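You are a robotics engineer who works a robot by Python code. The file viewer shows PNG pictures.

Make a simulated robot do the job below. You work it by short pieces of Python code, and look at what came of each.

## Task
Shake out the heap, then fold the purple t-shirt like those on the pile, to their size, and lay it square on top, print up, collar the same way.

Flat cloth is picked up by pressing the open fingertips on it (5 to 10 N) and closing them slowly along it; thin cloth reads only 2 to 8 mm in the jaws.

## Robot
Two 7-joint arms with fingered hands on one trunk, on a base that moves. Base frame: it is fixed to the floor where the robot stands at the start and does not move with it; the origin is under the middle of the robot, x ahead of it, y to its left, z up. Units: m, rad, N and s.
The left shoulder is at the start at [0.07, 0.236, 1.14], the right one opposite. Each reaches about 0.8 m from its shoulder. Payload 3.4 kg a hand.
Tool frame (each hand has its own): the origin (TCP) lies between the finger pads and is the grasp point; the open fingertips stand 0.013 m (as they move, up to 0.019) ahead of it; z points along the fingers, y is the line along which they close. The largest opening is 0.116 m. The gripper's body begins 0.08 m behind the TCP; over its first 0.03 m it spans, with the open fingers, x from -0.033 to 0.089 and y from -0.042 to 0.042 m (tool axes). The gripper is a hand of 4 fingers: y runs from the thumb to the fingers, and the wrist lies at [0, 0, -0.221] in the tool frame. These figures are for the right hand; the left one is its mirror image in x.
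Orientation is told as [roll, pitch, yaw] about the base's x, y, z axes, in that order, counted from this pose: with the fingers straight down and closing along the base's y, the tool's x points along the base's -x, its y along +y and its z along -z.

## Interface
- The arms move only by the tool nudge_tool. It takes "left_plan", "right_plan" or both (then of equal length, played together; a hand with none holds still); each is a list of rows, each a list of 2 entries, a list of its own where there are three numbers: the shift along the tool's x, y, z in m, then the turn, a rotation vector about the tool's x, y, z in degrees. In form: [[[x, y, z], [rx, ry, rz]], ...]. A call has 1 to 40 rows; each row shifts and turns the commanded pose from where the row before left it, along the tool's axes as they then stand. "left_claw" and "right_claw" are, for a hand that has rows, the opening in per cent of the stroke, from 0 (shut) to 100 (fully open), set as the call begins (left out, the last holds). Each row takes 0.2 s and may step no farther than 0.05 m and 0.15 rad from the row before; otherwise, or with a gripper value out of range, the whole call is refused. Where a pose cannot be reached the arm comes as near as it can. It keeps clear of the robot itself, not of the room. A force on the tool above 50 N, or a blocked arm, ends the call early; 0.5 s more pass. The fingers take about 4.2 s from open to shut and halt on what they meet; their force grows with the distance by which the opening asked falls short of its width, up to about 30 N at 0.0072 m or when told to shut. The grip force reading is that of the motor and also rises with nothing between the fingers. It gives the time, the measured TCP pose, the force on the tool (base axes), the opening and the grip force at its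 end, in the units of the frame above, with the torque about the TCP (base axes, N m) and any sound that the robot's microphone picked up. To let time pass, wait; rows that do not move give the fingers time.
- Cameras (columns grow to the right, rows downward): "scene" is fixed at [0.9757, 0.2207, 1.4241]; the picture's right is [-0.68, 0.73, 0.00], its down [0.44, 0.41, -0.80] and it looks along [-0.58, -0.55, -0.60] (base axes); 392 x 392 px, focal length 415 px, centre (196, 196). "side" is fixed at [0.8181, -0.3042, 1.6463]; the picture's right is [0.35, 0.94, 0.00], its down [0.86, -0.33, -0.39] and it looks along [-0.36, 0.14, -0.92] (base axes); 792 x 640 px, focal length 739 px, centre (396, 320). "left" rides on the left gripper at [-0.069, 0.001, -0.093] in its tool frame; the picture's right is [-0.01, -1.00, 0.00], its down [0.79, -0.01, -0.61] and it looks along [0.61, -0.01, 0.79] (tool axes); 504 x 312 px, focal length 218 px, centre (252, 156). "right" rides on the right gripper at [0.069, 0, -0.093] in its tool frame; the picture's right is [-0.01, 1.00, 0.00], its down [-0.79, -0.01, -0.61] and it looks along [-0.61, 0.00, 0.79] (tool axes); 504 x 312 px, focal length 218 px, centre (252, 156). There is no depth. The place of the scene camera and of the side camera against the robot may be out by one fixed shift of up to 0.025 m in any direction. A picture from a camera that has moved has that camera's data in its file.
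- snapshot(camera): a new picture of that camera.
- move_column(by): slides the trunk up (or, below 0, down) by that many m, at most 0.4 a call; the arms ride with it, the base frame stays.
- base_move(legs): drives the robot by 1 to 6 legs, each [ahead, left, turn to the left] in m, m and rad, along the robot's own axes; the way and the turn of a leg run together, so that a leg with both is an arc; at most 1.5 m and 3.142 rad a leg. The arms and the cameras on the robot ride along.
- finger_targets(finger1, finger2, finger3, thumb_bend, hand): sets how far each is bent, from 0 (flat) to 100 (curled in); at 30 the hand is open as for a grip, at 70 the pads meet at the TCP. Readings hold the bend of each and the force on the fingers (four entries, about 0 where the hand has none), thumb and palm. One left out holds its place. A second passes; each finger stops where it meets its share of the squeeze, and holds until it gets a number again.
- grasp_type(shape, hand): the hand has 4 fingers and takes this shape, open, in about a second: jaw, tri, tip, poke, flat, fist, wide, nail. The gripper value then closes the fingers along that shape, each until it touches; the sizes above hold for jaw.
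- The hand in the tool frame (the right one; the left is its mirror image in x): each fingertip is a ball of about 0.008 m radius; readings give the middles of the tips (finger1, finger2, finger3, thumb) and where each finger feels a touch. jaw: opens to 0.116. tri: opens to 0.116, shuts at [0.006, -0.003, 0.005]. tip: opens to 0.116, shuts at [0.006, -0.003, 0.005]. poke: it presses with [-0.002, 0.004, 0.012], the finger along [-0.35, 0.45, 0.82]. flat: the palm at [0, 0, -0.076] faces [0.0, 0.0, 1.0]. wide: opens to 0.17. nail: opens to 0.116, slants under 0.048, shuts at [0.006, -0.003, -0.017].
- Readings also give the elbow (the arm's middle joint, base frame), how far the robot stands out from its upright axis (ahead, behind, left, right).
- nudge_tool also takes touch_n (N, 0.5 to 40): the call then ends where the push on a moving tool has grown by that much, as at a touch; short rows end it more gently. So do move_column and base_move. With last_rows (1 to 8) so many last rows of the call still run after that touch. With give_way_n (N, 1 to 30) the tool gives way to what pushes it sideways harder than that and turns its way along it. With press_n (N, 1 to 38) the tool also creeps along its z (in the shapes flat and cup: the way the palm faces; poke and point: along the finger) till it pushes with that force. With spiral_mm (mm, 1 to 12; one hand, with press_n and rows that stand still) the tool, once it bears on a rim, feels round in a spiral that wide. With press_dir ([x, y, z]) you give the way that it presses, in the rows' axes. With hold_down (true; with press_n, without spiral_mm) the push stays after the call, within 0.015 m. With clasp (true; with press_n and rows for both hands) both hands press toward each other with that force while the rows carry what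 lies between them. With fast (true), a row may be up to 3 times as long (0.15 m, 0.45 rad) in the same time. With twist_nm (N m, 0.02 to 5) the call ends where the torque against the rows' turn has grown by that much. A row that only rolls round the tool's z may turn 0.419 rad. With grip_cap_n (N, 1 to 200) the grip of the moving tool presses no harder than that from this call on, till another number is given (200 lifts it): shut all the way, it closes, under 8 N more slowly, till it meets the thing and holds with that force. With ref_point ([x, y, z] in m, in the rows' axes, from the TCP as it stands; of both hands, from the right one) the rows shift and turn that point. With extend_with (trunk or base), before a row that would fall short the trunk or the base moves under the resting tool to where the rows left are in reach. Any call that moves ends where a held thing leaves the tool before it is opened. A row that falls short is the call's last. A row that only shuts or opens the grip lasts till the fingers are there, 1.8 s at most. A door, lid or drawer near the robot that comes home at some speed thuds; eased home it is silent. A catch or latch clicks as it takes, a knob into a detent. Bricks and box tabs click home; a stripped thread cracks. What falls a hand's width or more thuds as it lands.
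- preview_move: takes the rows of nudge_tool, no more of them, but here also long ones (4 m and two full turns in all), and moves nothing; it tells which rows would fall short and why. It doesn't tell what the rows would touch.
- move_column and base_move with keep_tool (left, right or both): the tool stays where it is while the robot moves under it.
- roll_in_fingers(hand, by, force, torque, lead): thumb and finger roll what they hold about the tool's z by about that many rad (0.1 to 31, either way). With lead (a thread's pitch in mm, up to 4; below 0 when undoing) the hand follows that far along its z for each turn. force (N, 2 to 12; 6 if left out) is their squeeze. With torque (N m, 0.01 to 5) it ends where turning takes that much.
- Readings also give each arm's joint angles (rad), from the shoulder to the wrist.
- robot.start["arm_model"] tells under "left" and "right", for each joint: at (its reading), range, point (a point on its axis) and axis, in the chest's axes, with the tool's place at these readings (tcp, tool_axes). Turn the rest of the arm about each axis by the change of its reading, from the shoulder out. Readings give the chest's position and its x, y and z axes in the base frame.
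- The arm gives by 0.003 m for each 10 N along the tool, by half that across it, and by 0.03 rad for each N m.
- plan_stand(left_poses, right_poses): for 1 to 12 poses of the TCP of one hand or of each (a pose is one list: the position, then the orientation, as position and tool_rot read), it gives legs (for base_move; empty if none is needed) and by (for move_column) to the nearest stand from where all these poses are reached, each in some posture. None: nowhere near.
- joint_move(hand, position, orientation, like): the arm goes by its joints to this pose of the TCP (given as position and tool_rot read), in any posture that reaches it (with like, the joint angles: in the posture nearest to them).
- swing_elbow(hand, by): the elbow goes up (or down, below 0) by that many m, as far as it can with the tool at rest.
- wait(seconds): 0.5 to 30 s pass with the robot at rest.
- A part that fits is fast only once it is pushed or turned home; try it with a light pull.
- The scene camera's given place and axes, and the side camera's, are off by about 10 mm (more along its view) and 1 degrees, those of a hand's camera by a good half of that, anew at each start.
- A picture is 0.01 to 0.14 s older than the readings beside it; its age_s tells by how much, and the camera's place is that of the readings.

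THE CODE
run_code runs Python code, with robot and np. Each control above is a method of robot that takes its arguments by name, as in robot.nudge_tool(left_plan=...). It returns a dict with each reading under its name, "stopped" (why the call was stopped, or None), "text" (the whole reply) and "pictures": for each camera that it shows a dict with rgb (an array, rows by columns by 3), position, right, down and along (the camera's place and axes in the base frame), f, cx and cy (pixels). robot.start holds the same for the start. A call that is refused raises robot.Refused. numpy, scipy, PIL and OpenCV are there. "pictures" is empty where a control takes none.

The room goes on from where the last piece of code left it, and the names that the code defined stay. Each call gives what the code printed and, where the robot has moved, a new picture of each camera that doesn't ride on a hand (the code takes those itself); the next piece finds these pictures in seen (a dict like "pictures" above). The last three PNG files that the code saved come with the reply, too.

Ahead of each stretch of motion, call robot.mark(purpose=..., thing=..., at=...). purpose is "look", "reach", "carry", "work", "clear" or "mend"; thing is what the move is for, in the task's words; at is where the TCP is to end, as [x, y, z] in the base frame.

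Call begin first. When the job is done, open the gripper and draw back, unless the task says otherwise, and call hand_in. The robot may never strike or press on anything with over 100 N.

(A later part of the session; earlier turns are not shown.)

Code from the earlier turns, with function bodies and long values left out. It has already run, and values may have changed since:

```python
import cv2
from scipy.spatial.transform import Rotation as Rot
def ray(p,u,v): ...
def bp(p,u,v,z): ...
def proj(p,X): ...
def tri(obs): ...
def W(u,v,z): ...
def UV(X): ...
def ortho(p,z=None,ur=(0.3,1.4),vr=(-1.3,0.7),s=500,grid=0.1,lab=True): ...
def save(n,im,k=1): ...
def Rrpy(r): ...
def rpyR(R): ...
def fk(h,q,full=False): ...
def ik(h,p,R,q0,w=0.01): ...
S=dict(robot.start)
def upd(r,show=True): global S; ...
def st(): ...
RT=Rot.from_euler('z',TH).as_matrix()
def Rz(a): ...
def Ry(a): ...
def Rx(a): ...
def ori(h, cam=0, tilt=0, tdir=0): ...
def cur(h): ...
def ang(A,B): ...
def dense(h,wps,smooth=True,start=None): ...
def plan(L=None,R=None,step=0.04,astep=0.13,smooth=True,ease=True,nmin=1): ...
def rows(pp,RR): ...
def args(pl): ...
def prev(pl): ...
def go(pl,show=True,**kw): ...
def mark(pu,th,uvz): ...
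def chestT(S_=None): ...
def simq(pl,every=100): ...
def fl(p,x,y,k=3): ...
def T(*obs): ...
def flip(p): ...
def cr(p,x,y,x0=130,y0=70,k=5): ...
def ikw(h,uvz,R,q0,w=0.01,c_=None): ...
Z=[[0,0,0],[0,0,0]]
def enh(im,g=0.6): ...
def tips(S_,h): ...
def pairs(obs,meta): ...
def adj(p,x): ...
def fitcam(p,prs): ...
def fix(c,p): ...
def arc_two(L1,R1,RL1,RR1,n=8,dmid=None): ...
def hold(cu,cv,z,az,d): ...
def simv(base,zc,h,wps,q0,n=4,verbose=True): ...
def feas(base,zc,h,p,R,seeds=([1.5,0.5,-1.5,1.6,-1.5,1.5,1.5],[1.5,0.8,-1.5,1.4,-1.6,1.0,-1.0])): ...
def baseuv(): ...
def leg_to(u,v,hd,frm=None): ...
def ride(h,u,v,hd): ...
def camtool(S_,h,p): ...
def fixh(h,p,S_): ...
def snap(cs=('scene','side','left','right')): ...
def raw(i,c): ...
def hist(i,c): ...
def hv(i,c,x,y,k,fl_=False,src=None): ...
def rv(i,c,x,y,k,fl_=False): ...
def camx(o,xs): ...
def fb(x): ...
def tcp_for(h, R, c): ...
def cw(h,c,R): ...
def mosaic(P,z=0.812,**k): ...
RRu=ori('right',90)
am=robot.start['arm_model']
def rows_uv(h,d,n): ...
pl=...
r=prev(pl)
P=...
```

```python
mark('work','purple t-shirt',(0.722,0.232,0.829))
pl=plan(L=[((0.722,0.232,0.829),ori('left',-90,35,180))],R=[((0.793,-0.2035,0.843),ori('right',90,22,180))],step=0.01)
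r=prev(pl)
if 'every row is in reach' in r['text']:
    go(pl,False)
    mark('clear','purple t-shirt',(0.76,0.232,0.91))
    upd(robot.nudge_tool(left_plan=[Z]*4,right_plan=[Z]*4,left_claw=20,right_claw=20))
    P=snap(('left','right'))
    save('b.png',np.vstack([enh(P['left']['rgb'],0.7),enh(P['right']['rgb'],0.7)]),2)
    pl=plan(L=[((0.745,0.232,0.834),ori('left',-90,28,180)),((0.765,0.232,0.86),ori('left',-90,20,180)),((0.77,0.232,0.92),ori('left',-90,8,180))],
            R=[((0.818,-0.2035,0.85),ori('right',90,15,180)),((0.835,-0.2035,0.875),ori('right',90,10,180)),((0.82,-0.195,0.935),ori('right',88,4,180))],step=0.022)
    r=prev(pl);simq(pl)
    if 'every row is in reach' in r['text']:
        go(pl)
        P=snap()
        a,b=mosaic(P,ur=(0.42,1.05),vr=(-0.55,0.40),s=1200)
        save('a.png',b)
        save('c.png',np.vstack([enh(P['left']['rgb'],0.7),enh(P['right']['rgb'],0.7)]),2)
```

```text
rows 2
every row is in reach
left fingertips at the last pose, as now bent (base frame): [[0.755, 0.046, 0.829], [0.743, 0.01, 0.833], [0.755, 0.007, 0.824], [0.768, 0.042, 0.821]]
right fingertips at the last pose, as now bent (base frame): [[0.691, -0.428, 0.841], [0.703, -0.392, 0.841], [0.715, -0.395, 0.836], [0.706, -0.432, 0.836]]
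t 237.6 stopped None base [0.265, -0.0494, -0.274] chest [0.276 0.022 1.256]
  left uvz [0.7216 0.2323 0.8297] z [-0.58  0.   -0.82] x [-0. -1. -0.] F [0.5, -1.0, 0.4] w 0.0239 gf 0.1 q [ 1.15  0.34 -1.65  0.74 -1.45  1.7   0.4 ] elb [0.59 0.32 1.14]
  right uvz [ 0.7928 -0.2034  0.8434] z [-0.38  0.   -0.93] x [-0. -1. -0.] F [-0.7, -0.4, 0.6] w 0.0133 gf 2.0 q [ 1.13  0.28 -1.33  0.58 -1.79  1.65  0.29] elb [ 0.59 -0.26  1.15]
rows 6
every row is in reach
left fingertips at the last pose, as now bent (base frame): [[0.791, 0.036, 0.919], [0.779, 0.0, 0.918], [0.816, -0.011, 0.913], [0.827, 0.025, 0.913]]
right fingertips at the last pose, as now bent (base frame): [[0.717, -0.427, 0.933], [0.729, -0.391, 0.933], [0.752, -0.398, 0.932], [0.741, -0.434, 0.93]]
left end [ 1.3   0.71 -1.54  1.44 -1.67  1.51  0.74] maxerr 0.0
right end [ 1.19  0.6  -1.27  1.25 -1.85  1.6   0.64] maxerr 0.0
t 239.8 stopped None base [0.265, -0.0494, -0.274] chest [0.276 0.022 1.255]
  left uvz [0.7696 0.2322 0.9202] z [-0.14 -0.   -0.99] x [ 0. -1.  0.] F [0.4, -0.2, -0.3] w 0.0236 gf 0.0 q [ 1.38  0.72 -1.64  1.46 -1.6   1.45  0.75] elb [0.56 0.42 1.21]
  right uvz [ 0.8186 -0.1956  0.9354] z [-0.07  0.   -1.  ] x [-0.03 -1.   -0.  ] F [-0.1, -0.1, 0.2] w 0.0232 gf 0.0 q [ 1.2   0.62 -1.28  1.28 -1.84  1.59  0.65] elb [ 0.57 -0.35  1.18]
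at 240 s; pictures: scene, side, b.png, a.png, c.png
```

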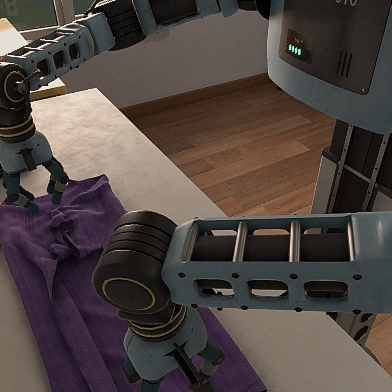

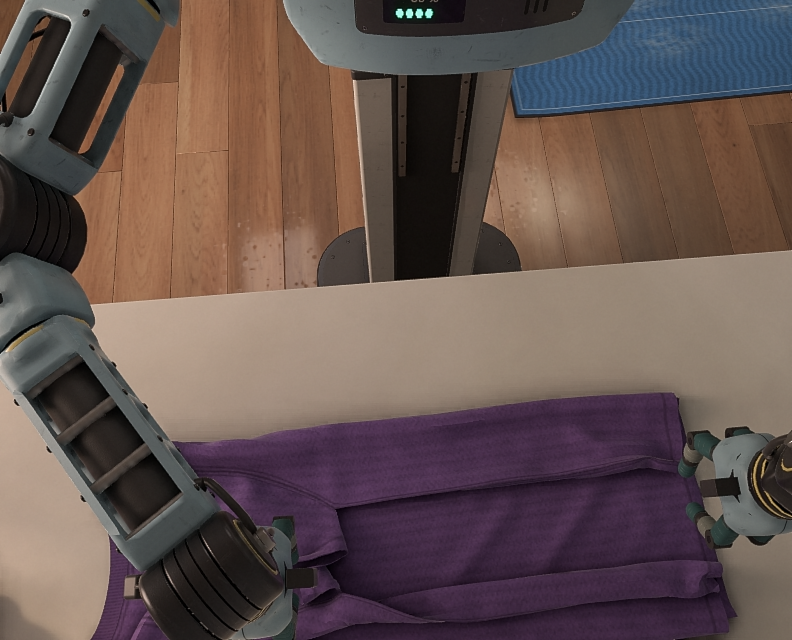

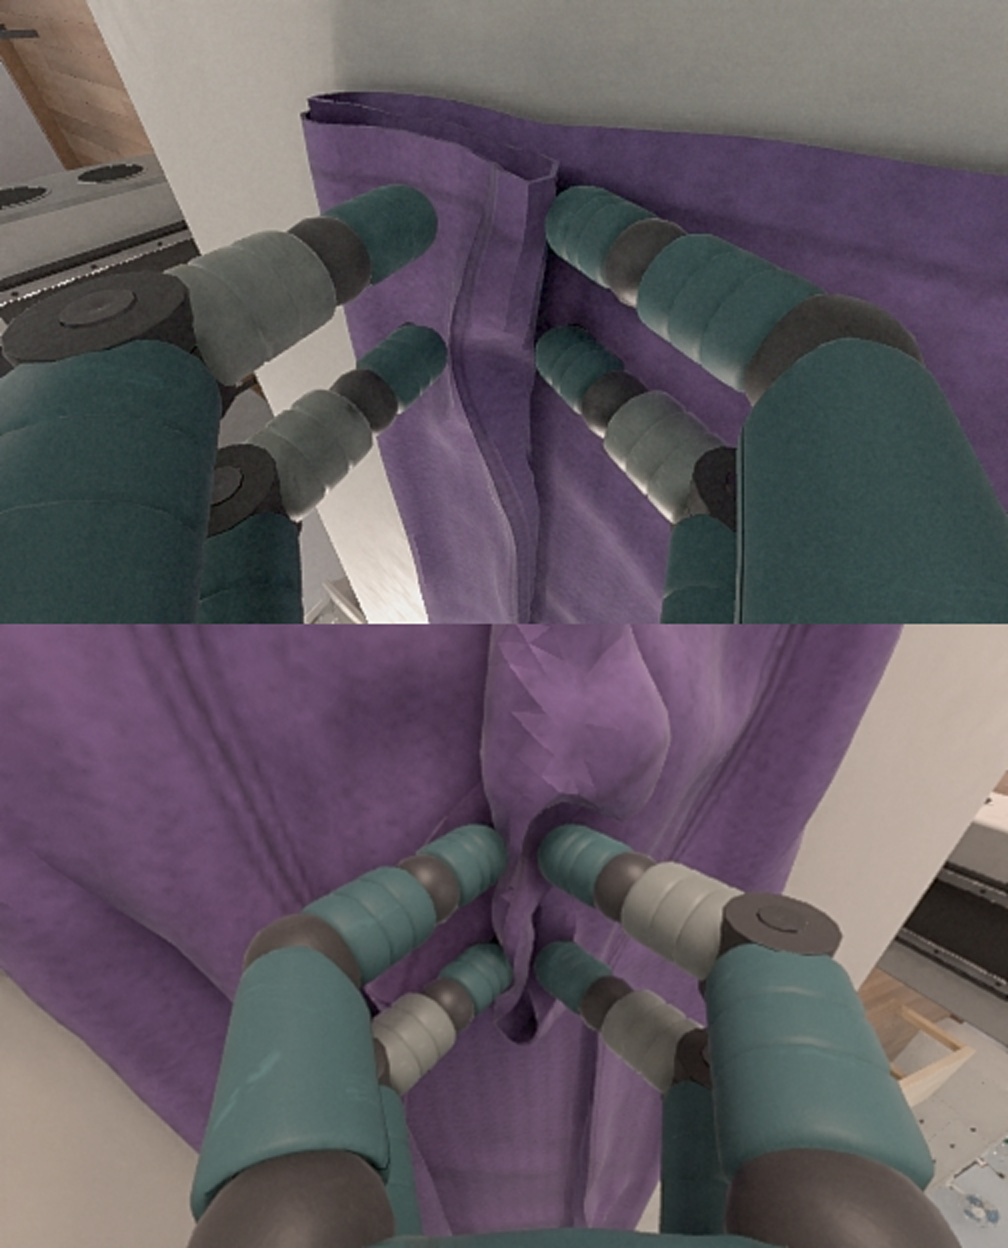

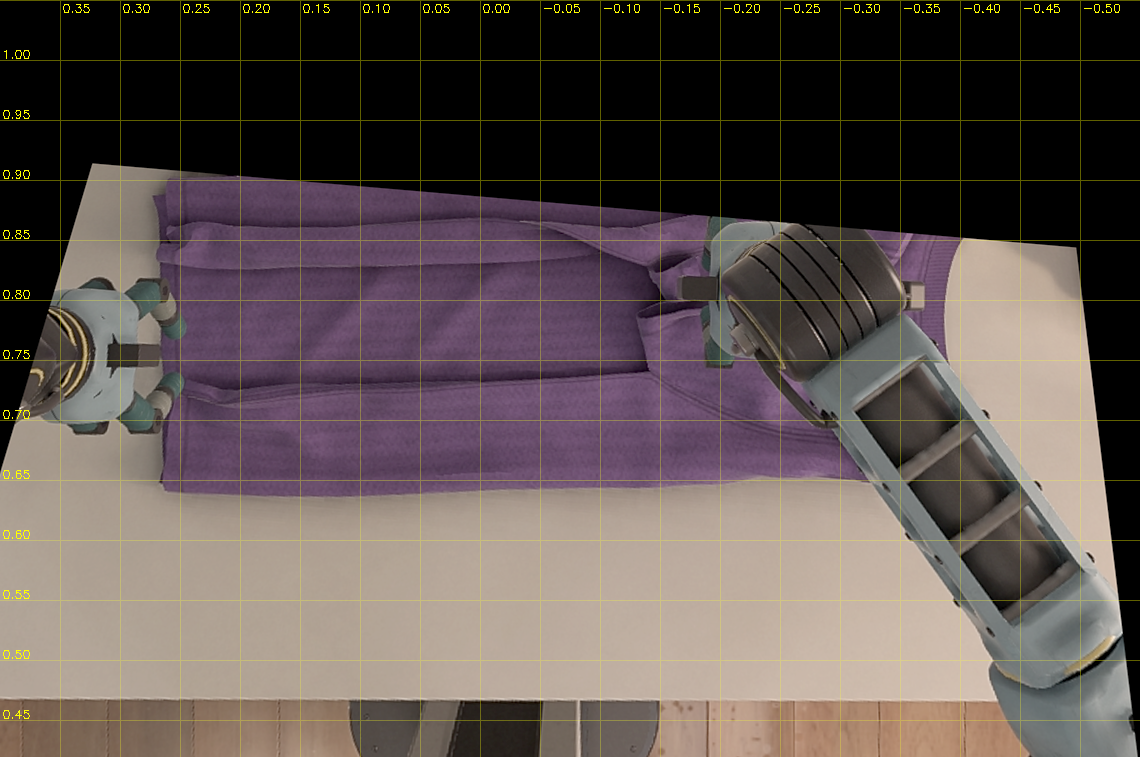

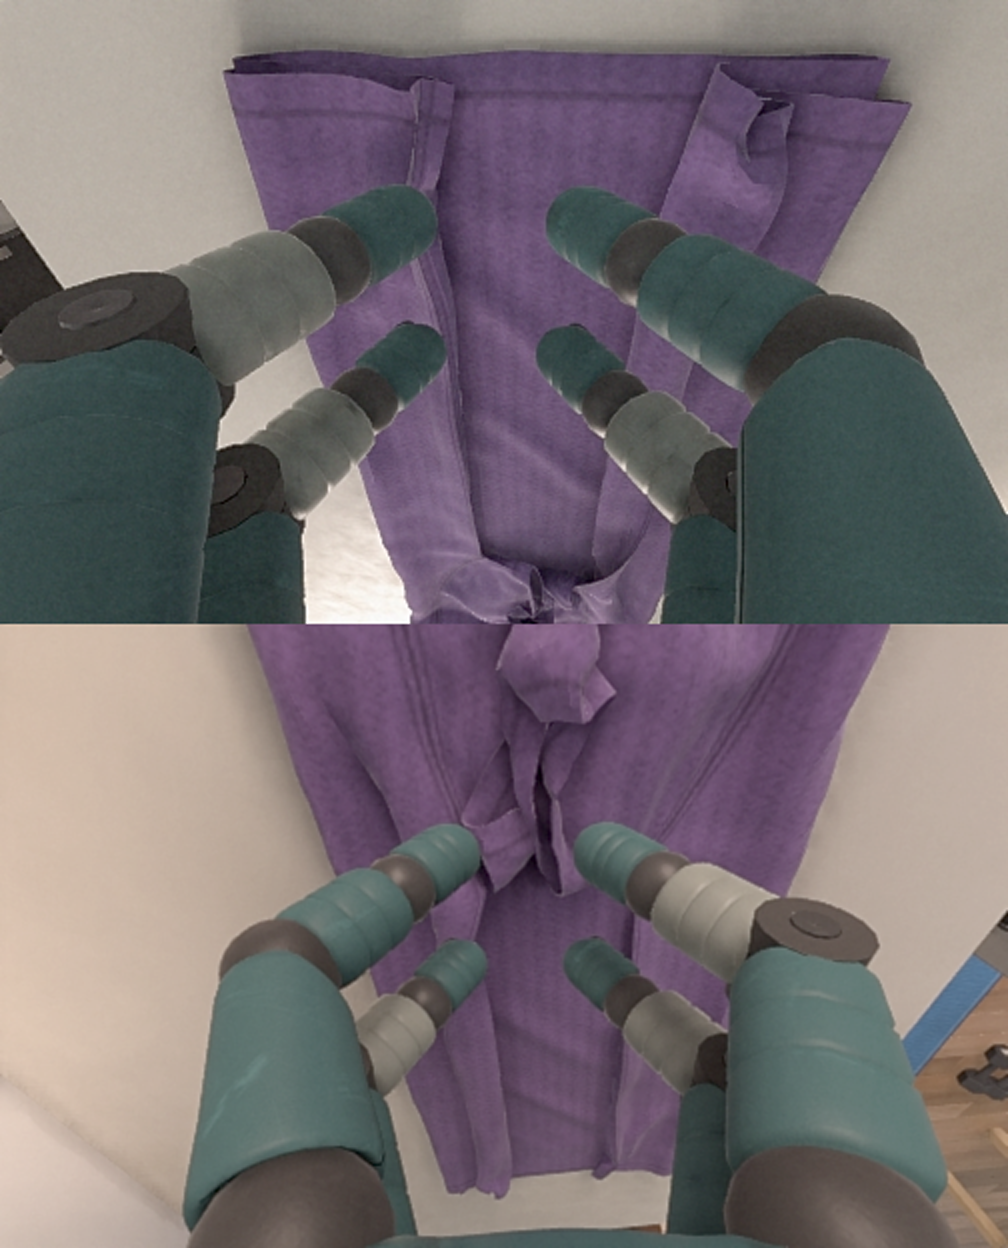

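```python
P=snap()
a=enh(ortho(P['right'],z=0.82,ur=(0.62,0.95),vr=(-0.33,-0.05),s=2400,grid=0.02),0.7)
b=enh(ortho(P['scene'],z=0.82,ur=(0.62,0.95),vr=(-0.43,-0.05),s=2400,grid=0.02),0.7)
save('a.png',np.hstack([a,b]))
save('b.png',enh(P['scene']['rgb'][150:290,0:140],0.6),6)
```

```text
at 240 s; pictures: a.png, b.png
```

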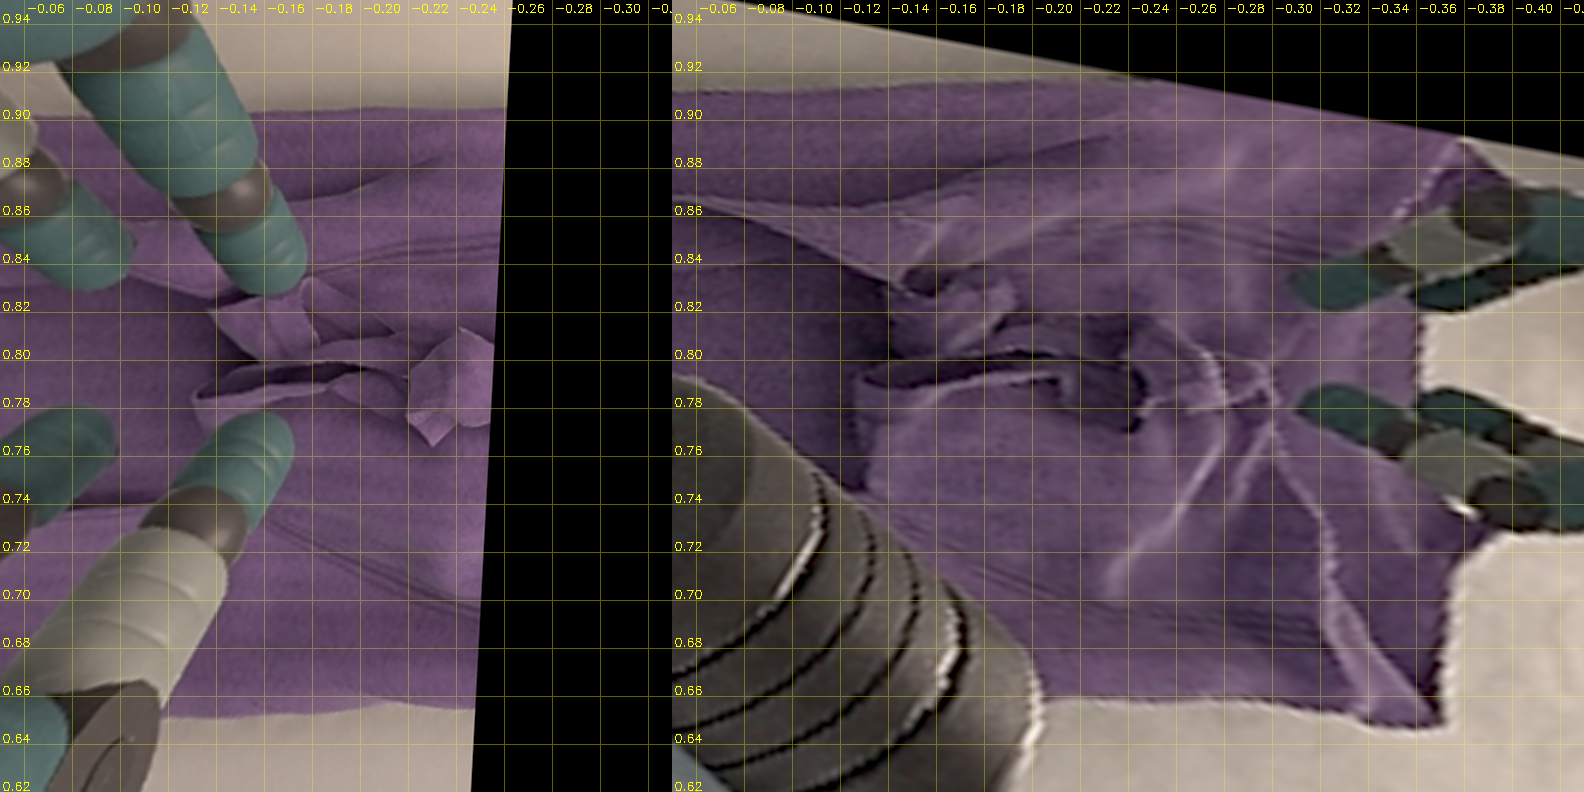

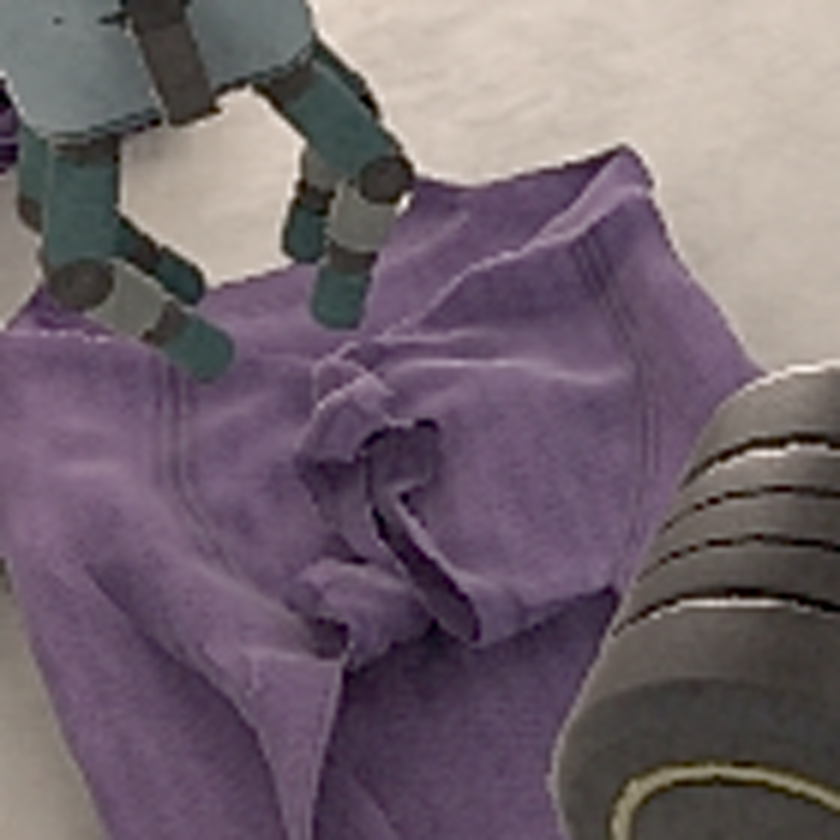

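```python
T((P['right'],308.5,34.5),(P['scene'],72.8,220.3))
T((P['right'],282,135),(P['scene'],79.5,256.5))
T((P['right'],248,21),(P['scene'],50.5,224))
save('a.png',enh(P['right']['rgb'][0:170,180:380],0.7),5)
save('b.png',enh(P['left']['rgb'][250:312,190:330],0.7),7)
```

```text
[ 0.769 -0.231  0.829] [array([-2.9,  0.3]), array([ 0.9, -0.6])]
[ 0.787 -0.132  0.82 ] [array([-4.,  0.]), array([ 2.1, -1.2])]
[ 0.815 -0.244  0.829] [array([-0.2,  0. ]), array([ 0.1, -0. ])]
at 240 s; pictures: a.png, b.png
```

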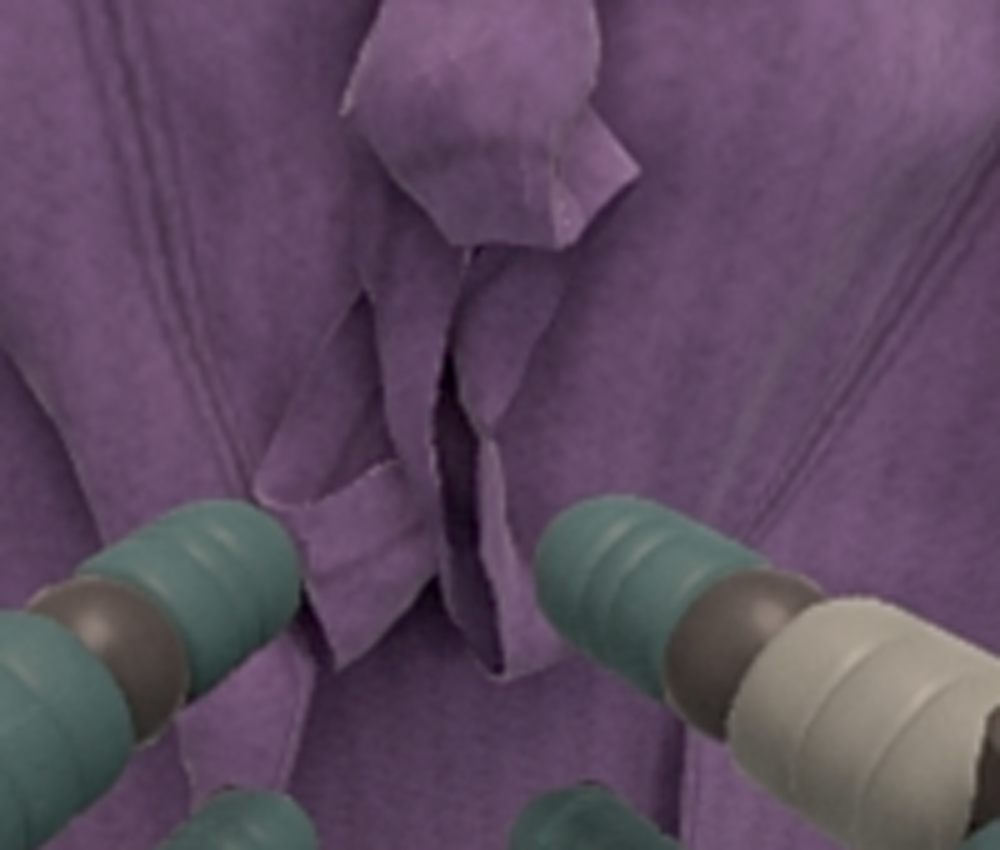

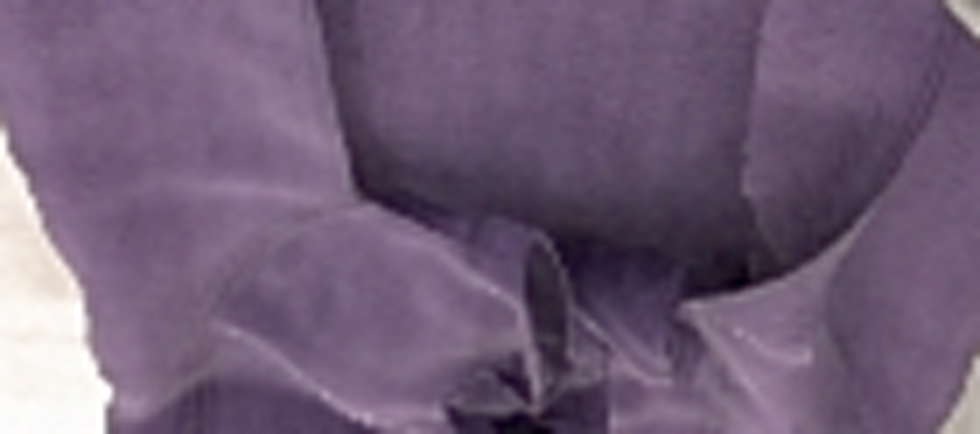

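```python
mark('work','purple t-shirt',(0.85,-0.243,0.836))
pl=plan(R=[((0.745,-0.235,0.885),RRu),((0.728,-0.243,0.842),RRu),((0.745,-0.243,0.833),RRu),((0.80,-0.243,0.834),RRu),((0.845,-0.243,0.835),RRu),((0.855,-0.235,0.865),RRu),((0.825,-0.19,0.935),ori('right',80))],step=0.024)
r=prev(pl);simq(pl)
if 'every row is in reach' in r['text']:
    go(pl)
    P=snap()
    a=enh(ortho(P['right'],z=0.82,ur=(0.62,0.95),vr=(-0.33,-0.05),s=2400,grid=0.02),0.7)
    b=enh(ortho(P['scene'],z=0.82,ur=(0.62,0.95),vr=(-0.43,-0.05),s=2400,grid=0.02),0.7)
    save('a.png',np.hstack([a,b]))
    save('b.png',enh(P['scene']['rgb'][150:290,0:140],0.6),6)
```

```text
rows 17
every row is in reach
right fingertips at the last pose, as now bent (base frame): [[0.716, -0.417, 0.931], [0.733, -0.383, 0.931], [0.768, -0.4, 0.93], [0.752, -0.435, 0.93]]
right end [ 1.14  0.61 -1.2   1.32 -1.94  1.58  0.81] maxerr 0.0
t 243.7 stopped None base [0.265, -0.0494, -0.274] chest [0.276 0.022 1.255]
  left uvz [0.7694 0.2322 0.9204] z [-0.14 -0.   -0.99] x [ 0. -1.  0.] F [0.0, -0.9, -0.4] w 0.0236 gf 0.0 q [ 1.38  0.72 -1.64  1.46 -1.6   1.45  0.74] elb [0.56 0.42 1.21]
  right uvz [ 0.8251 -0.1896  0.9353] z [-0.  0. -1.] x [-0.18 -0.98  0.  ] F [0.1, 0.0, 0.0] w 0.0232 gf 0.1 q [ 1.18  0.62 -1.27  1.33 -1.89  1.56  0.83] elb [ 0.56 -0.35  1.17]
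at 244 s; pictures: scene, side, a.png, b.png
```

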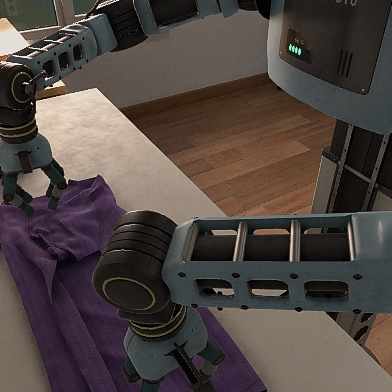

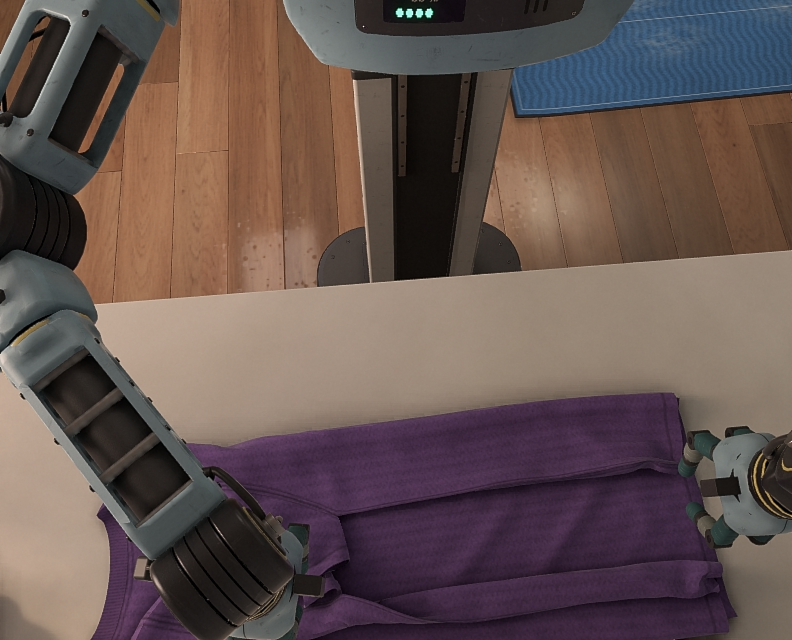

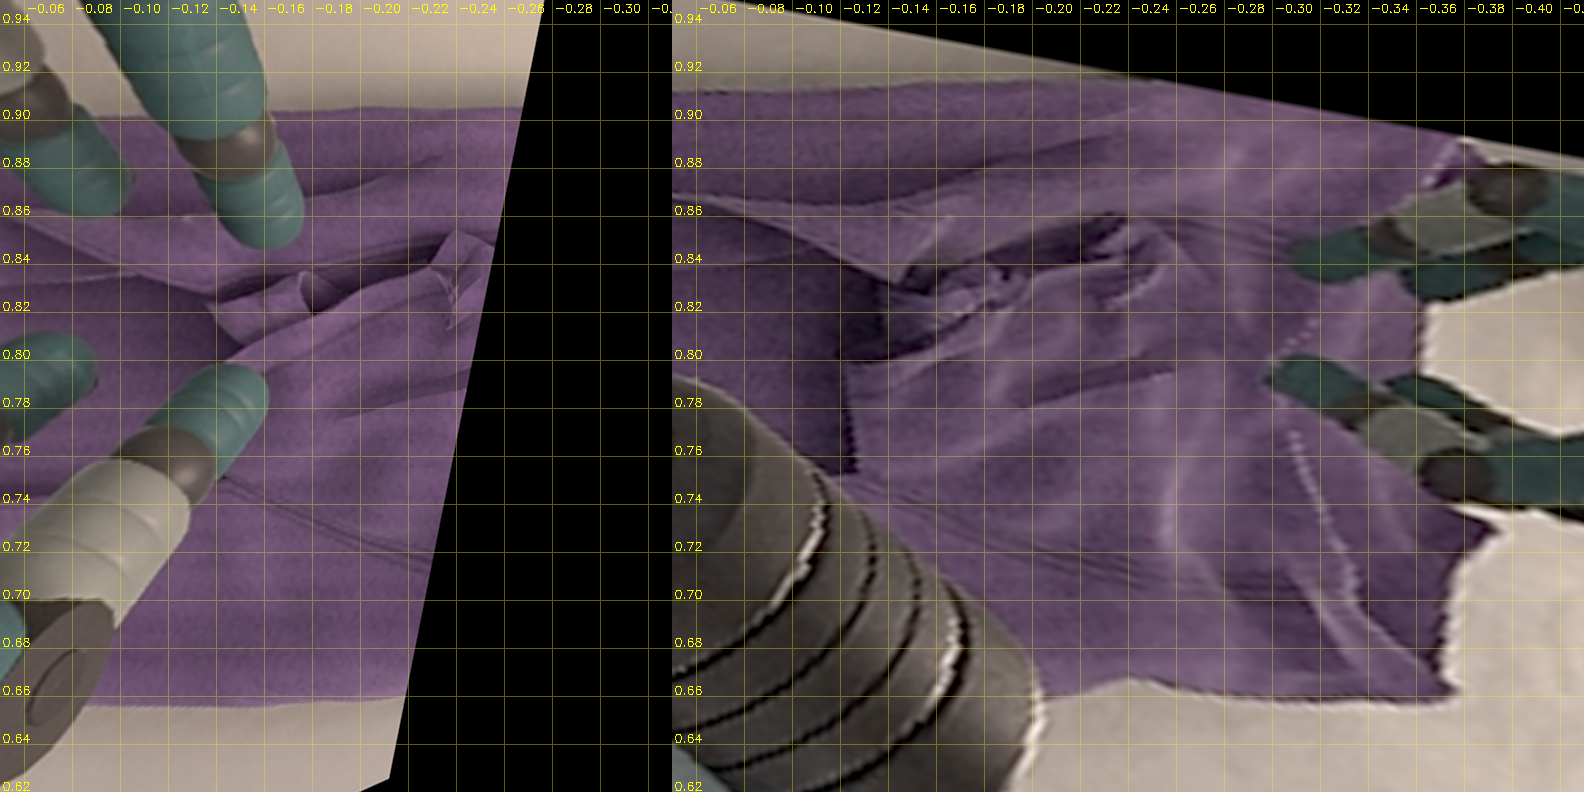

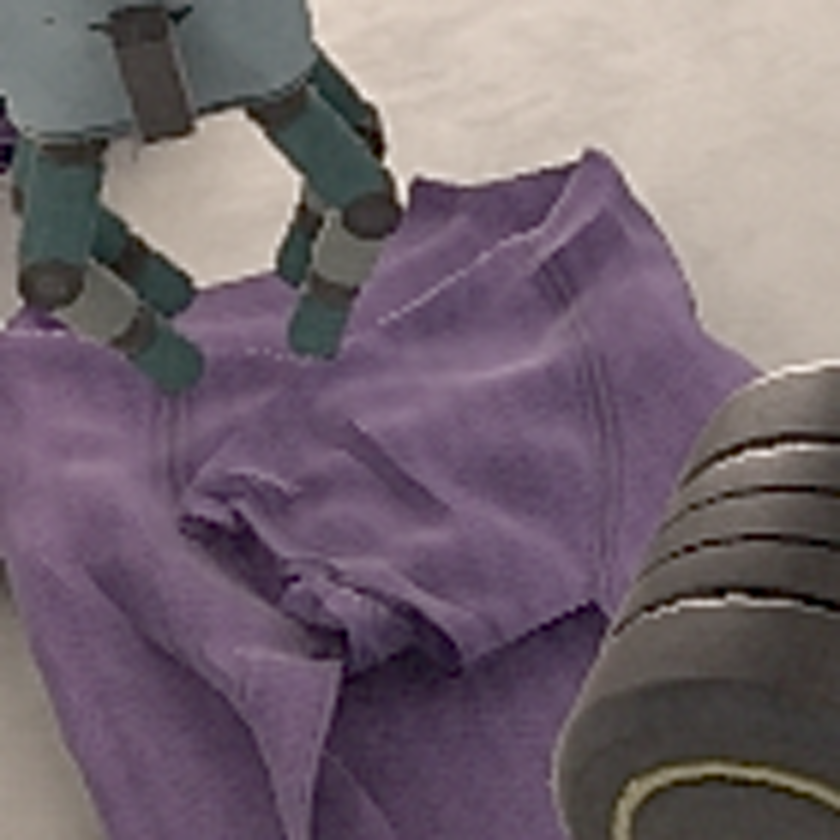

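```python
print(np.round(am['right']['range'],2));print(np.round(am['left']['range'],2))
qL=S['left_joint angles'];qR=S['right_joint angles']
def Lo(t=0,td=90,cam=180): return ori('left',cam,t,td)
def Ro(t=0,td=90,cam=0): return ori('right',cam,t,td)
for hd in (0,-10,-20):
  for vb in (0.13,0.2,0.27):
    B=(0.33,vb,hd);print(B)
    q,e=simv(B,1.16,'left',[(ride('left',*B)[0]-[0,0,0.0],ride('left',*B)[1]),((0.868,0.255,0.816),Lo())],qL,n=8,verbose=False)
    simv(B,1.16,'left',[((0.868,0.255,0.816),Lo())],q)
    q,e=simv(B,1.16,'right',[(ride('right',*B)[0],ride('right',*B)[1]),((0.675,0.255,0.816),Ro())],qR,n=8,verbose=False)
    simv(B,1.16,'right',[((0.675,0.255,0.816),Ro())],q)
```

```text
[[-1.15  2.97]
 [-0.4   2.57]
 [-2.57  2.57]
 [ 0.03  2.51]
 [-2.86  2.86]
 [-2.01  2.01]
 [-3.    3.  ]]
[[-1.15  2.97]
 [-0.4   2.57]
 [-2.57  2.57]
 [ 0.03  2.51]
 [-2.86  2.86]
 [-2.01  2.01]
 [-3.    3.  ]]
(0.33, 0.13, 0)
   l [0.87 0.26 0.82] q [ 1.36  0.44 -1.64  1.27 -1.71  1.37 -0.72] err 0.000 reach 0.499 wrist(ch) [ 0.54  0.13 -0.12] elb z 1.10
   r [0.68 0.26 0.82] q [ 0.81 -0.16 -1.25  1.45 -2.4   1.82  2.94] err 0.000 reach 0.471 wrist(ch) [ 0.35  0.13 -0.12] elb z 0.98
(0.33, 0.2, 0)
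   l [0.87 0.26 0.82] q [ 1.35  0.23 -1.63  1.12 -1.72  1.38 -0.66] err 0.000 reach 0.519 wrist(ch) [ 0.54  0.06 -0.12] elb z 1.10
   r [0.68 0.26 0.82] q [ 0.77  0.09 -1.23  1.72 -2.36  1.86  2.94] err 0.000 reach 0.420 wrist(ch) [ 0.35  0.06 -0.12] elb z 0.97
(0.33, 0.27, 0)
   l [0.87 0.26 0.82] q [ 1.35 -0.02 -1.65  0.87 -1.69  1.38 -0.66] err 0.000 reach 0.548 wrist(ch) [ 0.54 -0.01 -0.12] elb z 1.10
   r [0.68 0.26 0.82] q [ 0.79  0.35 -1.23  1.94 -2.25  1.82  2.94] err 0.000 reach 0.375 wrist(ch) [ 0.35 -0.01 -0.12] elb z 0.98
(0.33, 0.13, -10)
   l [0.87 0.26 0.82] q [ 1.37  0.76 -1.67  1.52 -1.71  1.33 -0.61] err 0.000 reach 0.458 wrist(ch) [ 0.51  0.22 -0.12] elb z 1.11
   r [0.68 0.26 0.82] q [ 0.98 -0.33 -1.45  1.24 -2.2   1.67  2.91] err 0.000 reach 0.503 wrist(ch) [ 0.32  0.18 -0.12] elb z 1.02
(0.33, 0.2, -10)
   l [0.87 0.26 0.82] q [ 1.37  0.55 -1.66  1.41 -1.71  1.35 -0.52] err 0.000 reach 0.478 wrist(ch) [ 0.52  0.15 -0.12] elb z 1.11
   r [0.68 0.26 0.82] q [ 0.93 -0.08 -1.4   1.54 -2.22  1.74  2.9 ] err 0.000 reach 0.454 wrist(ch) [ 0.33  0.11 -0.12] elb z 1.00
(0.33, 0.27, -10)
   l [0.87 0.26 0.82] q [ 1.35  0.32 -1.63  1.22 -1.73  1.38 -0.48] err 0.000 reach 0.506 wrist(ch) [ 0.53  0.08 -0.12] elb z 1.10
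   r [0.68 0.26 0.82] q [ 0.9   0.16 -1.35  1.76 -2.21  1.76  2.86] err 0.000 reach 0.412 wrist(ch) [ 0.34  0.05 -0.12] elb z 1.00
(0.33, 0.13, -20)
   l [0.87 0.26 0.82] q [ 1.34  1.07 -1.66  1.73 -1.73  1.3  -0.54] err 0.000 reach 0.419 wrist(ch) [ 0.46  0.3  -0.12] elb z 1.12
   r [0.68 0.26 0.82] q [ 1.04 -0.35 -1.57  1.31 -2.1   1.51  2.87] err 0.031 reach 0.492 wrist(ch) [ 0.28  0.19 -0.12] elb z 1.04
(0.33, 0.2, -20)
   l [0.87 0.26 0.82] q [ 1.36  0.86 -1.67  1.64 -1.73  1.33 -0.42] err 0.000 reach 0.437 wrist(ch) [ 0.49  0.24 -0.12] elb z 1.12
   r [0.68 0.26 0.82] q [ 1.03 -0.27 -1.52  1.36 -2.12  1.65  2.81] err 0.000 reach 0.486 wrist(ch) [ 0.31  0.17 -0.12] elb z 1.03
(0.33, 0.27, -20)
   l [0.87 0.26 0.82] q [ 1.37  0.64 -1.67  1.48 -1.72  1.34 -0.35] err 0.000 reach 0.465 wrist(ch) [ 0.51  0.17 -0.12] elb z 1.11
   r [0.68 0.26 0.82] q [ 1.02 -0.03 -1.47  1.59 -2.12  1.68  2.78] err 0.000 reach 0.446 wrist(ch) [ 0.33  0.1  -0.12] elb z 1.02
at 244 s; pictures: none, as the robot has not moved
```

```python
def rel(B,zc,p,R):
    b=baseuv();c=UV(S['chest position'])
    q=Rz(b[2]-B[2])@(np.array(p,float)-[B[0],B[1],zc])+[b[0],b[1],c[2]]
    return tuple(q),RT@Rz(b[2]-B[2])@RT.T@R
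def prevrel(seq,lead=None):
    # seq: list of (B,zc,(pL,RL),(pR,RR)); long rows, one per entry
    out={'left_plan':[],'right_plan':[]}
    for k,h in ((2,'left'),(3,'right')):
        p0,Rc=cur(h)
        for s in seq:
            p,R=rel(s[0],s[1],*s[k]);X=W(*p)
            out[h+'_plan'].append([[float(x) for x in Rc.T@(X-p0)],[float(x) for x in np.degrees(Rot.from_matrix(Rc.T@R).as_rotvec())]])
            p0,Rc=X,R
    r=robot.preview_move(**out);print('\n'.join(l for l in r['text'].split('\n') if 'fingertips' not in l)[:700]);return r
print(baseuv())
def Ro(t=0,td=90,cam=180): return ori('right',cam,t,td)
for hd,vb in ((0,0.10),(0,0.13),(-10,0.16),(-10,0.2),(-20,0.22),(-20,0.26)):
    B=(0.33,vb,hd);print('---',B)
    prevrel([(B,1.16,((0.868,0.255,0.92),Lo()),((0.675,0.15,0.92),Ro())),(B,1.16,((0.868,0.255,0.816),Lo()),((0.675,0.255,0.816),Ro()))])
```

```text
[0.26839583 0.02508068 0.1991435 ]
--- (0.33, 0.1, 0)
every row is in reach
--- (0.33, 0.13, 0)
every row is in reach
--- (0.33, 0.16, -10)
every row is in reach
--- (0.33, 0.2, -10)
every row is in reach
--- (0.33, 0.22, -20)
every row is in reach
--- (0.33, 0.26, -20)
every row is in reach
at 244 s; pictures: scene, side
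```

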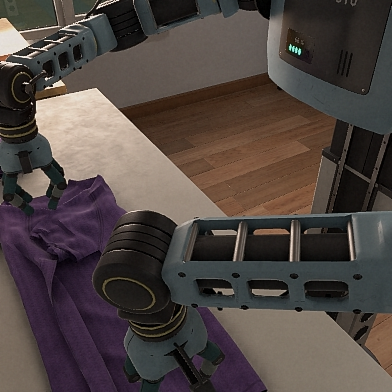

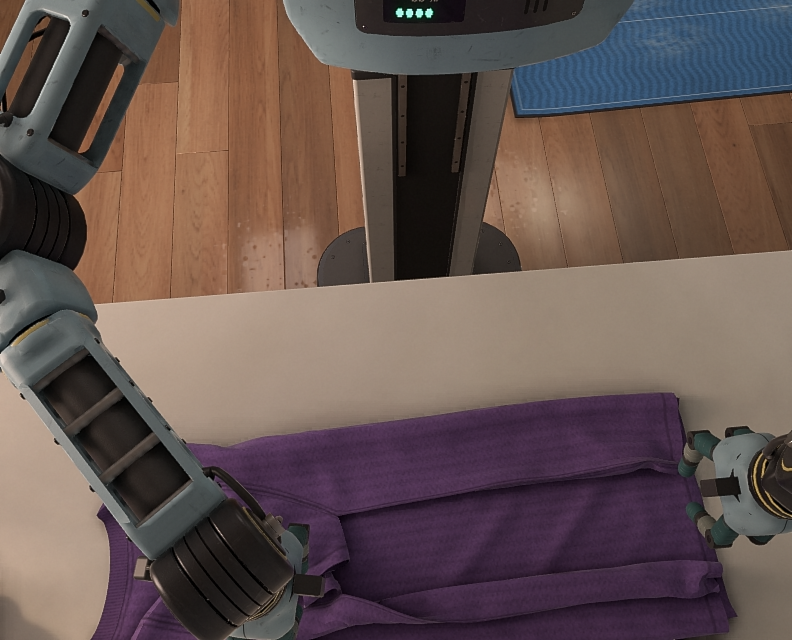

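```python
for hd in (0,-10,-20):
    ok=[]
    for d in np.arange(0.22,-0.30,-0.02):
        B=(0.33,0,hd)
        a=feas(B,1.15,'left',(0.868,d,0.83),Lo(),seeds=([1.36,0.44,-1.64,1.27,-1.71,1.37,-0.72],))
        q,e=simv(B,1.15,'right',[((0.675,-0.1,0.83),Ro()),((0.675,d,0.83),Ro())],[1.1,0.8,-1.3,1.9,-1.8,1.4,-0.5],verbose=False)
        b=e<0.002 and q[1]>-0.32
        if a and b: ok.append(round(d,2))
    print(hd,ok)
# tilted lay-down windows
for hd in (0,-10,-20):
  for t in (25,35):
    ok=[]
    for d in np.arange(0.36,-0.30,-0.02):
        B=(0.33,0,hd)
        a=feas(B,1.15,'left',(0.868,d,0.835),Lo(t),seeds=([1.36,0.44,-1.64,1.27,-1.71,1.37,-0.72],))
        q,e=simv(B,1.15,'right',[((0.675,-0.1,0.83),Ro()),((0.675,d,0.835),Ro(t))],[1.1,0.8,-1.3,1.9,-1.8,1.4,-0.5],verbose=False)
        b=e<0.002 and q[1]>-0.32
        if a and b: ok.append(round(d,2))
    print(hd,t,ok[:1],ok[-1:])
```

```text
0 [np.float64(0.16), np.float64(0.14), np.float64(0.12), np.float64(0.1), np.float64(0.08), np.float64(0.06), np.float64(0.04), np.float64(0.02), np.float64(0.0), np.float64(-0.02), np.float64(-0.04)]
-10 [np.float64(0.12), np.float64(0.1), np.float64(0.08), np.float64(0.06), np.float64(0.04), np.float64(0.02), np.float64(0.0), np.float64(-0.02), np.float64(-0.04), np.float64(-0.06), np.float64(-0.08), np.float64(-0.1), np.float64(-0.12)]
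-20 [np.float64(0.06), np.float64(0.04), np.float64(0.02), np.float64(0.0), np.float64(-0.02), np.float64(-0.04), np.float64(-0.06), np.float64(-0.08), np.float64(-0.1), np.float64(-0.12), np.float64(-0.14), np.float64(-0.16), np.float64(-0.18)]
0 25 [np.float64(0.26)] [np.float64(0.06)]
0 35 [np.float64(0.3)] [np.float64(0.1)]
-10 25 [np.float64(0.2)] [np.float64(-0.02)]
-10 35 [np.float64(0.24)] [np.float64(0.02)]
-20 25 [np.float64(0.16)] [np.float64(-0.08)]
-20 35 [np.float64(0.18)] [np.float64(-0.04)]
at 244 s; pictures: none, as the robot has not moved
```

```python
B4=(0.33,0.16,-12)
mark('reach','purple t-shirt',(0.875,0.2515,0.816))
pL,RL=rel(B4,1.155,(0.875,0.2515,0.862),Lo());pR,RR=rel(B4,1.155,(0.674,0.2515,0.862),Ro())
print(np.round(pL,3),np.round(pR,3))
pl=plan(L=[(pL,RL)],R=[(pR,RR)],step=0.045,astep=0.14)
r=prev(pl);simq(pl)
if 'every row is in reach' in r['text']:
    go(pl,left_claw=30,right_claw=30)
    upd(robot.base_move(legs=[leg_to(*B4)]),False)
    upd(robot.move_column(by=-0.10))
    print(baseuv())
    P=snap()
    def pinchview(P,cs,z=0.806,half=0.0255,along='v'):
        ims=[]
        for h,c in cs:
            im=enh(ortho(P[h],z=z,ur=(c[0]-0.1,c[0]+0.1),vr=(c[1]-0.1,c[1]+0.1),s=3000,grid=0.02),0.7)
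            for a_ in (-half,half):
                for b_ in (-0.019,0.019):
                    du,dv=(b_,a_) if along=='v' else (a_,b_)
                    cv2.circle(im,(int((0.1-dv)*3000),int((0.1-du)*3000)),24,(255,0,0),2)
            ims.append(im[:599,:599])
        return np.hstack(ims)
    save('a.png',pinchview(P,(('left',(0.875,0.2515)),('right',(0.674,0.2515)))))
    save('c.png',np.vstack([enh(P['left']['rgb'],0.7),enh(P['right']['rgb'],0.7)]),2)
```

```text
[0.782 0.23  0.962] [0.585 0.187 0.962]
rows 15
every row is in reach
left fingertips at the last pose, as now bent (base frame): [[0.835, 0.024, 0.958], [0.797, 0.028, 0.956], [0.795, -0.011, 0.957], [0.832, -0.015, 0.958]]
right fingertips at the last pose, as now bent (base frame): [[0.633, -0.002, 0.957], [0.595, 0.001, 0.956], [0.597, 0.04, 0.956], [0.635, 0.038, 0.956]]
left end [ 1.46  0.78 -1.64  1.59 -1.65  1.43 -0.53] maxerr 0.0
right end [ 1.29 -0.25 -1.58  1.43 -1.85  1.59 -0.1 ] maxerr 0.0
Traceback (most recent call last):
  File "code102", line 8, in <module>
    go(pl,left_claw=30,right_claw=30)
    ~~^^^^^^^^^^^^^^^^^^^^^^^^^^^^^^^
  File "code6", line 44, in go
    r=upd(robot.nudge_tool(**{k:v[i:i+40] for k,v in a.items()},**kw),show)
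          ~~~~~~~~~~~~~~~~^^^^^^^^^^^^^^^^^^^^^^^^^^^^^^^^^^^^^^^^^^^
Refused: row 7 steps farther than a row can; nothing moved
at 244 s; pictures: scene, side
```

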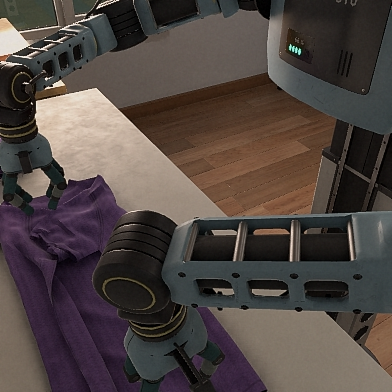

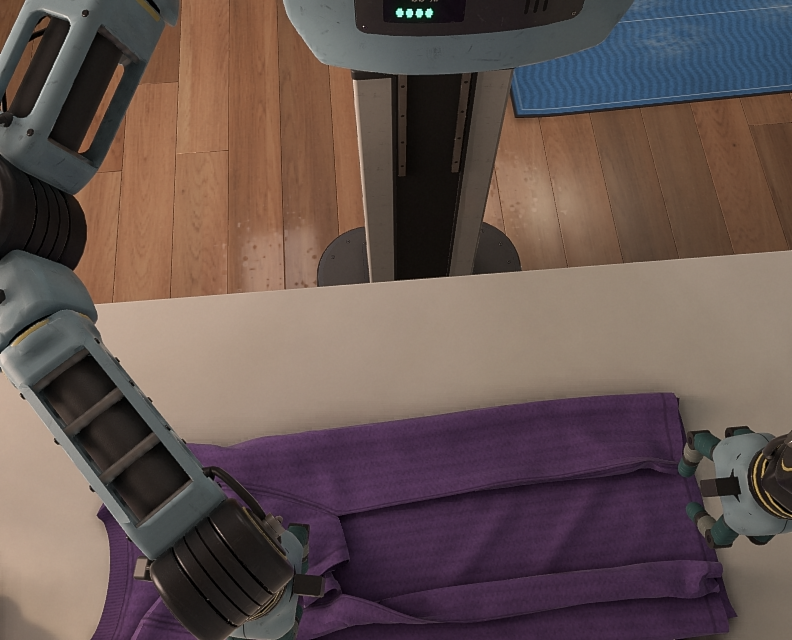

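```python
def pinchview(P,cs,z=0.806,half=0.0255,along='v'):
    ims=[]
    for h,c in cs:
        im=enh(ortho(P[h],z=z,ur=(c[0]-0.1,c[0]+0.1),vr=(c[1]-0.1,c[1]+0.1),s=3000,grid=0.02),0.7)
        for a_ in (-half,half):
            for b_ in (-0.019,0.019):
                du,dv=(b_,a_) if along=='v' else (a_,b_)
                cv2.circle(im,(int((0.1-dv)*3000),int((0.1-du)*3000)),24,(255,0,0),2)
        ims.append(im[:599,:599])
    return np.hstack(ims)
pl=plan(L=[(pL,RL)],R=[(pR,RR)])
r=prev(pl)
if 'every row is in reach' in r['text']:
    go(pl,left_claw=30,right_claw=30)
    upd(robot.base_move(legs=[leg_to(*B4)]),False)
    upd(robot.move_column(by=-0.10))
    print(baseuv())
    P=snap()
    save('a.png',pinchview(P,(('left',(0.875,0.2515)),('right',(0.674,0.2515)))))
    save('c.png',np.vstack([enh(P['left']['rgb'],0.7),enh(P['right']['rgb'],0.7)]),2)
```

```text
rows 16
every row is in reach
left fingertips at the last pose, as now bent (base frame): [[0.835, 0.024, 0.958], [0.798, 0.028, 0.956], [0.795, -0.011, 0.957], [0.832, -0.015, 0.957]]
right fingertips at the last pose, as now bent (base frame): [[0.632, -0.002, 0.957], [0.594, 0.001, 0.956], [0.597, 0.039, 0.956], [0.635, 0.038, 0.956]]
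t 248.4 stopped None base [0.265, -0.0494, -0.274] chest [0.275 0.024 1.255]
  left uvz [0.7816 0.2303 0.9618] z [ 0.    0.01 -1.  ] x [-0.98 -0.21 -0.  ] F [0.8, -0.2, -0.4] w 0.0357 gf 0.1 q [ 1.45  0.78 -1.62  1.61 -1.67  1.44 -0.52] elb [0.55 0.43 1.23]
  right uvz [0.5857 0.1873 0.9608] z [ 0.  0. -1.] x [0.98 0.21 0.  ] F [0.1, -0.1, -0.1] w 0.0347 gf 0.1 q [ 1.28 -0.25 -1.57  1.44 -1.86  1.6  -0.1 ] elb [ 0.59 -0.12  1.18]
t 252.0 stopped None base [0.3644, 0.0579, -0.491] chest [0.339 0.157 1.156]
  left uvz [0.8772 0.2528 0.8616] z [ 0.    0.01 -1.  ] x [-1. -0. -0.] F [0.6, -1.2, -0.1] w 0.0357 gf 0.1 q [ 1.45  0.78 -1.62  1.61 -1.67  1.44 -0.52] elb [0.7  0.5  1.13]
  right uvz [0.6768 0.2516 0.8611] z [ 0.  0. -1.] x [1. 0. 0.] F [-0.5, 0.1, 0.3] w 0.0347 gf 0.0 q [ 1.28 -0.25 -1.57  1.44 -1.86  1.6  -0.1 ] elb [ 0.61 -0.05  1.08]
[  0.33460121   0.15550497 -12.23404066]
at 252 s; pictures: scene, side, a.png, c.png
```

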